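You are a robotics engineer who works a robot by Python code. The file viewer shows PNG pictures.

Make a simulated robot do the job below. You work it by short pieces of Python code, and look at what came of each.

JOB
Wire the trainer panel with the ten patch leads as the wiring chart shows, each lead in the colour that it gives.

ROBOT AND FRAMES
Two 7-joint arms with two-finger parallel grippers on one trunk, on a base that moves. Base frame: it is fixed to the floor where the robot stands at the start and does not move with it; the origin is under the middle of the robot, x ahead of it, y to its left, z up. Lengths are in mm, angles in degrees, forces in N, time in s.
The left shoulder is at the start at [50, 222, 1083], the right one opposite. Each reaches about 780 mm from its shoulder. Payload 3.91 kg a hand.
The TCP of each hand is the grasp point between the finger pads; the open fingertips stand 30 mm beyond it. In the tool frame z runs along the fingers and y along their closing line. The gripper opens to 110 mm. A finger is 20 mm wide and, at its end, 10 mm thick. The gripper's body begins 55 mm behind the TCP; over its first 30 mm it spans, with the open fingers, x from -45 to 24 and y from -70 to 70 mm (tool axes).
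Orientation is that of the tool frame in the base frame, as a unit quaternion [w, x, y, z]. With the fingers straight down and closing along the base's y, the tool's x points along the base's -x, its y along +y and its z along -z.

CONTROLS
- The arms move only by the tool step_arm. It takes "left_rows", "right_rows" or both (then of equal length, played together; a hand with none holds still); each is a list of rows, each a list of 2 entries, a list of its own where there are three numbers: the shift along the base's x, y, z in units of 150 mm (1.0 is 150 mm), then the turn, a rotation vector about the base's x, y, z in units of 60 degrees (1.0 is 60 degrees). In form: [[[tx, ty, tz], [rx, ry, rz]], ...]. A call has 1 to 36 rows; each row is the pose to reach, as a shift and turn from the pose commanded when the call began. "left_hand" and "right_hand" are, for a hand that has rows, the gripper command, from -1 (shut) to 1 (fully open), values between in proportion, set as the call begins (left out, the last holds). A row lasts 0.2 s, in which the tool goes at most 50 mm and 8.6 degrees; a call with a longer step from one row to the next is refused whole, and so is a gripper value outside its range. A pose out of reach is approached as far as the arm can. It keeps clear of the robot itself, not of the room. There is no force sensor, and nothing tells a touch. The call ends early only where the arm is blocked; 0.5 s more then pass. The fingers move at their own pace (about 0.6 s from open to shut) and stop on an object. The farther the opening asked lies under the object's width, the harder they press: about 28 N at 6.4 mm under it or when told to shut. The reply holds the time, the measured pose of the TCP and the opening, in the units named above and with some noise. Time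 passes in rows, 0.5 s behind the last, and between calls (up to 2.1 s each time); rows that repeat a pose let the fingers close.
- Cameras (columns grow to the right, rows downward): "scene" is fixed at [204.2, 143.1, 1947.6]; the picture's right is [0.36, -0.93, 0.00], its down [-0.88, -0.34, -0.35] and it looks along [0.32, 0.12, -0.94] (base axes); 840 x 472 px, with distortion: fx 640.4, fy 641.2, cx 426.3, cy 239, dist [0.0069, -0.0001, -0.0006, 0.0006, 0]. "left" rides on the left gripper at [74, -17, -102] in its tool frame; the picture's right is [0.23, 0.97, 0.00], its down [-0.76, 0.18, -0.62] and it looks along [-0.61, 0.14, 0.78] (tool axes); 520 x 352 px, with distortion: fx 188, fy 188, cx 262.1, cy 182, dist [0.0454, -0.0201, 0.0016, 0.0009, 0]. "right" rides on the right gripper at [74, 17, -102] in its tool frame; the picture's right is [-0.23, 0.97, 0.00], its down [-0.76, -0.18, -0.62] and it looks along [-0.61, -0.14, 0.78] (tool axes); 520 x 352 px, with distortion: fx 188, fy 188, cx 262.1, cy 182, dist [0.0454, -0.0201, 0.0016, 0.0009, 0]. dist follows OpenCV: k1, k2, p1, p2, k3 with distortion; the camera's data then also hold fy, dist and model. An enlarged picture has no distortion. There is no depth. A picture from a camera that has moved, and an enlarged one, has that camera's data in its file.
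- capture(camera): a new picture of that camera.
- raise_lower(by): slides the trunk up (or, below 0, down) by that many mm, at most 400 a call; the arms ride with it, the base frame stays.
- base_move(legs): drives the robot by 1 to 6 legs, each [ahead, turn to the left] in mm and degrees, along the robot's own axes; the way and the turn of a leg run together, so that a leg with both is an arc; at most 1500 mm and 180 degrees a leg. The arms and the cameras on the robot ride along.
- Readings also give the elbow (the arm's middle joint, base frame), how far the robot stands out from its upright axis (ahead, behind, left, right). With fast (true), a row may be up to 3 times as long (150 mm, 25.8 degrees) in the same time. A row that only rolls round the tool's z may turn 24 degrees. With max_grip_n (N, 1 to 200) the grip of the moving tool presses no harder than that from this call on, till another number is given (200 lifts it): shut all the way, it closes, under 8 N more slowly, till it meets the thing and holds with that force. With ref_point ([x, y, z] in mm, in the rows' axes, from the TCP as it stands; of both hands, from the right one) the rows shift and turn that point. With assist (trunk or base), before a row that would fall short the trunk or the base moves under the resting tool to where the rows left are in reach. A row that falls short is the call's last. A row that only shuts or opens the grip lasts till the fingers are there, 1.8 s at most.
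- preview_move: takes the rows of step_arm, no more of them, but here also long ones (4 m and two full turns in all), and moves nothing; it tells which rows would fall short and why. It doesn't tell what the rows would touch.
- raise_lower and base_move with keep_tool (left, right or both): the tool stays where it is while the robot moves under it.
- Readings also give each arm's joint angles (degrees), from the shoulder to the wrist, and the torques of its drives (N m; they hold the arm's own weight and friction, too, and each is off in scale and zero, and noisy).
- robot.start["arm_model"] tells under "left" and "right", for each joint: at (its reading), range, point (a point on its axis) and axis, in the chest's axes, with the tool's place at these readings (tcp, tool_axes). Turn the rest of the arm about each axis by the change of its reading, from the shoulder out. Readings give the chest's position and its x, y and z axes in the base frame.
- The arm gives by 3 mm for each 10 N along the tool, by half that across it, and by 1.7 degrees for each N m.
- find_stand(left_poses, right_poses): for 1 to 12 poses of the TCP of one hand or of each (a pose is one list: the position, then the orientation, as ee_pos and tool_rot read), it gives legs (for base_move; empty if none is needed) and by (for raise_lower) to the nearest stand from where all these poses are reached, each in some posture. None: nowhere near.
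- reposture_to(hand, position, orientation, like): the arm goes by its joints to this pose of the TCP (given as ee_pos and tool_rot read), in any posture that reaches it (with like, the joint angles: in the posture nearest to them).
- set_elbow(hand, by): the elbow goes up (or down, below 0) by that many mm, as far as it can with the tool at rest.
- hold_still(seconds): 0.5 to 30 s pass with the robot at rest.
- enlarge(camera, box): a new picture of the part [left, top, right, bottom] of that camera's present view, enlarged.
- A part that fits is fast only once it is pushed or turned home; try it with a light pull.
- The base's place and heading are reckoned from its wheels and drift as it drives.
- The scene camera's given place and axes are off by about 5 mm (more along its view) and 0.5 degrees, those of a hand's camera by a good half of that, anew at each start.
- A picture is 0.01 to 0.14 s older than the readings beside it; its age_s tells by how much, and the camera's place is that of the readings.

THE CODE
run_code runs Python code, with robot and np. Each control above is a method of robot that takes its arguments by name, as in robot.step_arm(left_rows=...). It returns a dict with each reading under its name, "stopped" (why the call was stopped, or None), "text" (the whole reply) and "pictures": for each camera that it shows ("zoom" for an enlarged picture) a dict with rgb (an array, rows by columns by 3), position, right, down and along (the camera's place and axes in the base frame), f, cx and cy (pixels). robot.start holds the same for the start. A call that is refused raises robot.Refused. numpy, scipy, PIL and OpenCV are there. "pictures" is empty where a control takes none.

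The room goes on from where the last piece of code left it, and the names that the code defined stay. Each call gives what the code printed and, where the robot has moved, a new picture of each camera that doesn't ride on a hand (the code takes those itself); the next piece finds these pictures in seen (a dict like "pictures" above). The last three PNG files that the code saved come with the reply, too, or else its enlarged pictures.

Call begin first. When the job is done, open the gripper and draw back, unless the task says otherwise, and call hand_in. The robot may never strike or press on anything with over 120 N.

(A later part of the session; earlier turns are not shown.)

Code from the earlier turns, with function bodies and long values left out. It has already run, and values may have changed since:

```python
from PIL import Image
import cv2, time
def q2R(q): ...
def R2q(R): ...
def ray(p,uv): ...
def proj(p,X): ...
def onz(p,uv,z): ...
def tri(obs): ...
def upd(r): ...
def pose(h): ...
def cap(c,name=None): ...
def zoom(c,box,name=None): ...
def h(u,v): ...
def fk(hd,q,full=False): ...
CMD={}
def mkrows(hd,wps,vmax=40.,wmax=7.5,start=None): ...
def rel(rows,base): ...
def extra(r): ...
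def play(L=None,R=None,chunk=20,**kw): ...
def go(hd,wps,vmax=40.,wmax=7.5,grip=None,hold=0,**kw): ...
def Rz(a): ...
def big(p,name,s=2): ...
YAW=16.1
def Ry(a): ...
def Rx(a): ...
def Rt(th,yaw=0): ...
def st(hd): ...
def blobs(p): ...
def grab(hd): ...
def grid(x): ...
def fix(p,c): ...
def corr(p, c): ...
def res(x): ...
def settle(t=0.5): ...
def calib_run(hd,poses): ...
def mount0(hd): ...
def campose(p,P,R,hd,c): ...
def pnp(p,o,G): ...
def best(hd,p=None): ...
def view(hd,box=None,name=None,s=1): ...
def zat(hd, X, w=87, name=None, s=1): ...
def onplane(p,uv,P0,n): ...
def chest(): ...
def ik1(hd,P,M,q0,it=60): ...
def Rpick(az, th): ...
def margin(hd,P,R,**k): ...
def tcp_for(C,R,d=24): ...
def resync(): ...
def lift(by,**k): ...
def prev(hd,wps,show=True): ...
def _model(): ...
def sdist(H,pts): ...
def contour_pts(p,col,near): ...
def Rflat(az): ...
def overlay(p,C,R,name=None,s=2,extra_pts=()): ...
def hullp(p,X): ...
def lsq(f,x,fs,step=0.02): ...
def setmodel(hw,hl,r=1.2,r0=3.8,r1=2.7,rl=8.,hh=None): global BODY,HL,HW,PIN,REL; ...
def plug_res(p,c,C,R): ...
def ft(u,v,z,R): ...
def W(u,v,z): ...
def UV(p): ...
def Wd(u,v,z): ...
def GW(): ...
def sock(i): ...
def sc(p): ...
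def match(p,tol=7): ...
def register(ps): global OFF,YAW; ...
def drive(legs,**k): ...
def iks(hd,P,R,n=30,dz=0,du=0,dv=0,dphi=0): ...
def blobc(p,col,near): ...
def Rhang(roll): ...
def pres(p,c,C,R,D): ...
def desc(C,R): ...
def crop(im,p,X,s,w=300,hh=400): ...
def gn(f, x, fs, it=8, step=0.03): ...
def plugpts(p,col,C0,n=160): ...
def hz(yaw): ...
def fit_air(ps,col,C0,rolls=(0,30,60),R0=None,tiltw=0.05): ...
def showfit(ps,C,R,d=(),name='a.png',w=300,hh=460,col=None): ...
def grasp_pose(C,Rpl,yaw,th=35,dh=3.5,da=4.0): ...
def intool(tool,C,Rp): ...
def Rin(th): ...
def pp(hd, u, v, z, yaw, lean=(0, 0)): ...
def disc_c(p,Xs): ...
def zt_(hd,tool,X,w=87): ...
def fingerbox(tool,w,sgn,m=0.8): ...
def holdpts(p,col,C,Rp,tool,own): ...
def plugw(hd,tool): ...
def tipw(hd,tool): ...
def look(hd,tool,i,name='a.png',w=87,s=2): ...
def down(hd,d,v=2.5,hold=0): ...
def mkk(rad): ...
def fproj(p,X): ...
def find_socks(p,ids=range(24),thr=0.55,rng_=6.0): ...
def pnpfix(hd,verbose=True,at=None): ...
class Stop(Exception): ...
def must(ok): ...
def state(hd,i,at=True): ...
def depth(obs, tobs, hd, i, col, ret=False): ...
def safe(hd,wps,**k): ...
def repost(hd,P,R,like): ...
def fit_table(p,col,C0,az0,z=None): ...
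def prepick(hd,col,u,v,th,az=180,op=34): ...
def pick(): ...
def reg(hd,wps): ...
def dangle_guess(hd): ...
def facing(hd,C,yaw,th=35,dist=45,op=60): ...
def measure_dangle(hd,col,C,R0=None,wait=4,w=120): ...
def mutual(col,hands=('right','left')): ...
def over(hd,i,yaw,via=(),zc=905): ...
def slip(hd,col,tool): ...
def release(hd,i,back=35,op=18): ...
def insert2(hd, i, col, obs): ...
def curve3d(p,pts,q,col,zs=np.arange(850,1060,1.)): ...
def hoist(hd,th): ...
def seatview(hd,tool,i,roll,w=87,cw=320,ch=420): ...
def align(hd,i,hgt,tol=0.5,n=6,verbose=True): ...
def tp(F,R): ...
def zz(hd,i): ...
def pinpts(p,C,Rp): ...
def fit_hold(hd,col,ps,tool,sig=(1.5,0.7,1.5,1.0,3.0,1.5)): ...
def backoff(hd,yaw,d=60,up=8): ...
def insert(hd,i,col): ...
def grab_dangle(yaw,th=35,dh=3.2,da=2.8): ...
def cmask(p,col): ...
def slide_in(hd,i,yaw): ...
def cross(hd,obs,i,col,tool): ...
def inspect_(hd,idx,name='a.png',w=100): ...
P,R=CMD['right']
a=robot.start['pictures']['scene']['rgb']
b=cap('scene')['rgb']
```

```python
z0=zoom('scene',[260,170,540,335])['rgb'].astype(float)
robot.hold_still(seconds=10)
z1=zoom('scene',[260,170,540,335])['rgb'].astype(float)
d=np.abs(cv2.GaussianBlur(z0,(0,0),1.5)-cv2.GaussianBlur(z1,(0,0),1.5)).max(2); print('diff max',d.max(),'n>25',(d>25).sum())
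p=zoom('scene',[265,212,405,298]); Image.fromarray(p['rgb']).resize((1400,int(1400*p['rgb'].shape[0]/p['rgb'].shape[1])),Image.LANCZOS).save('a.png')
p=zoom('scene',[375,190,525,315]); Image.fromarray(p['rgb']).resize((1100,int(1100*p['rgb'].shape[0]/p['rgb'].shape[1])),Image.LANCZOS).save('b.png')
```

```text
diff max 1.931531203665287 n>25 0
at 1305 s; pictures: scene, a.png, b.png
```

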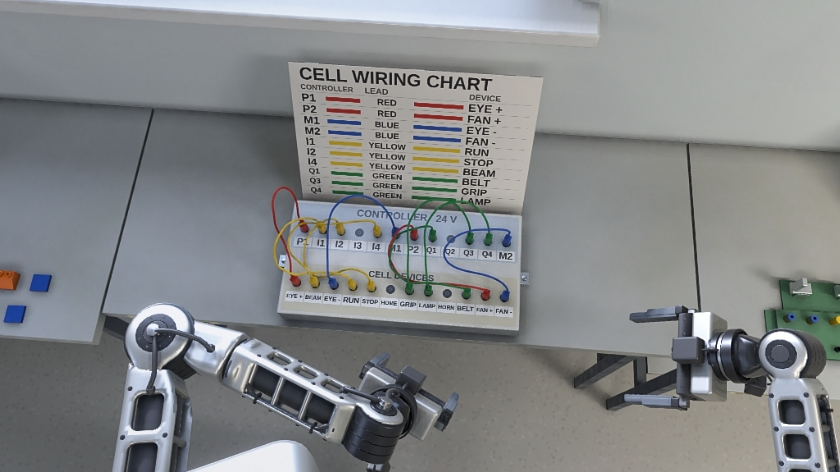

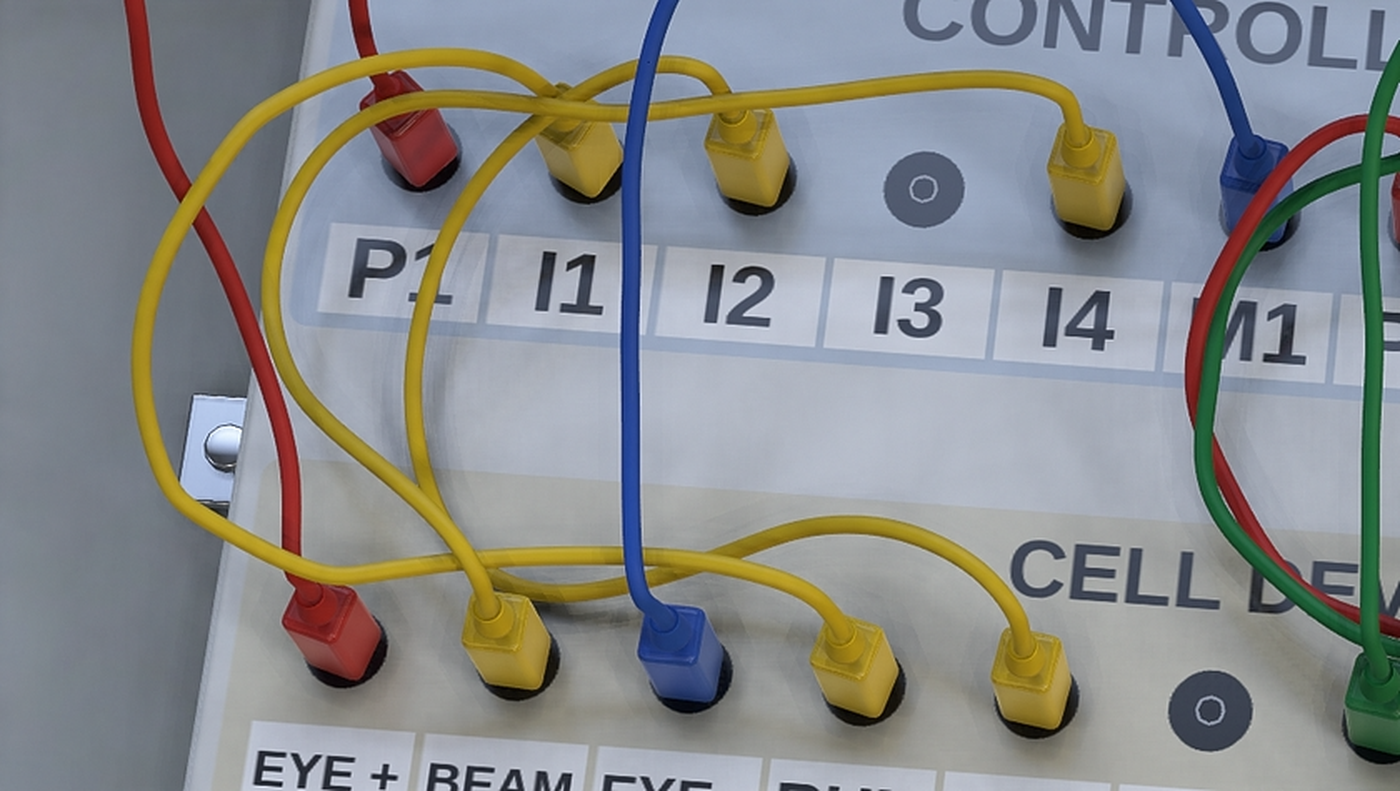

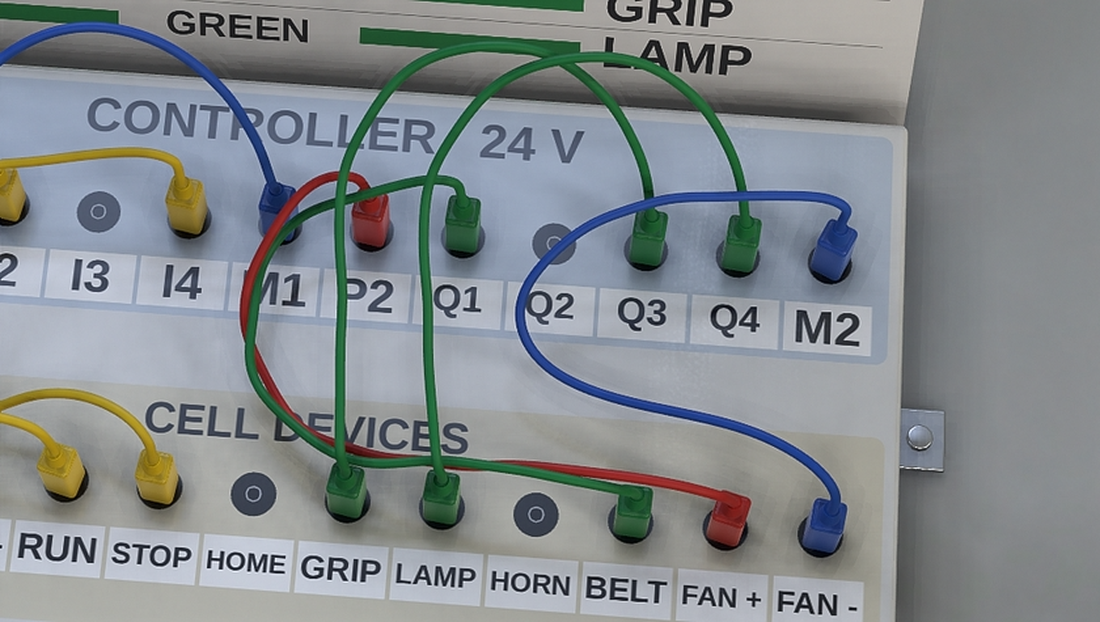

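Request:
hand_in()

```text
Handed in.
```

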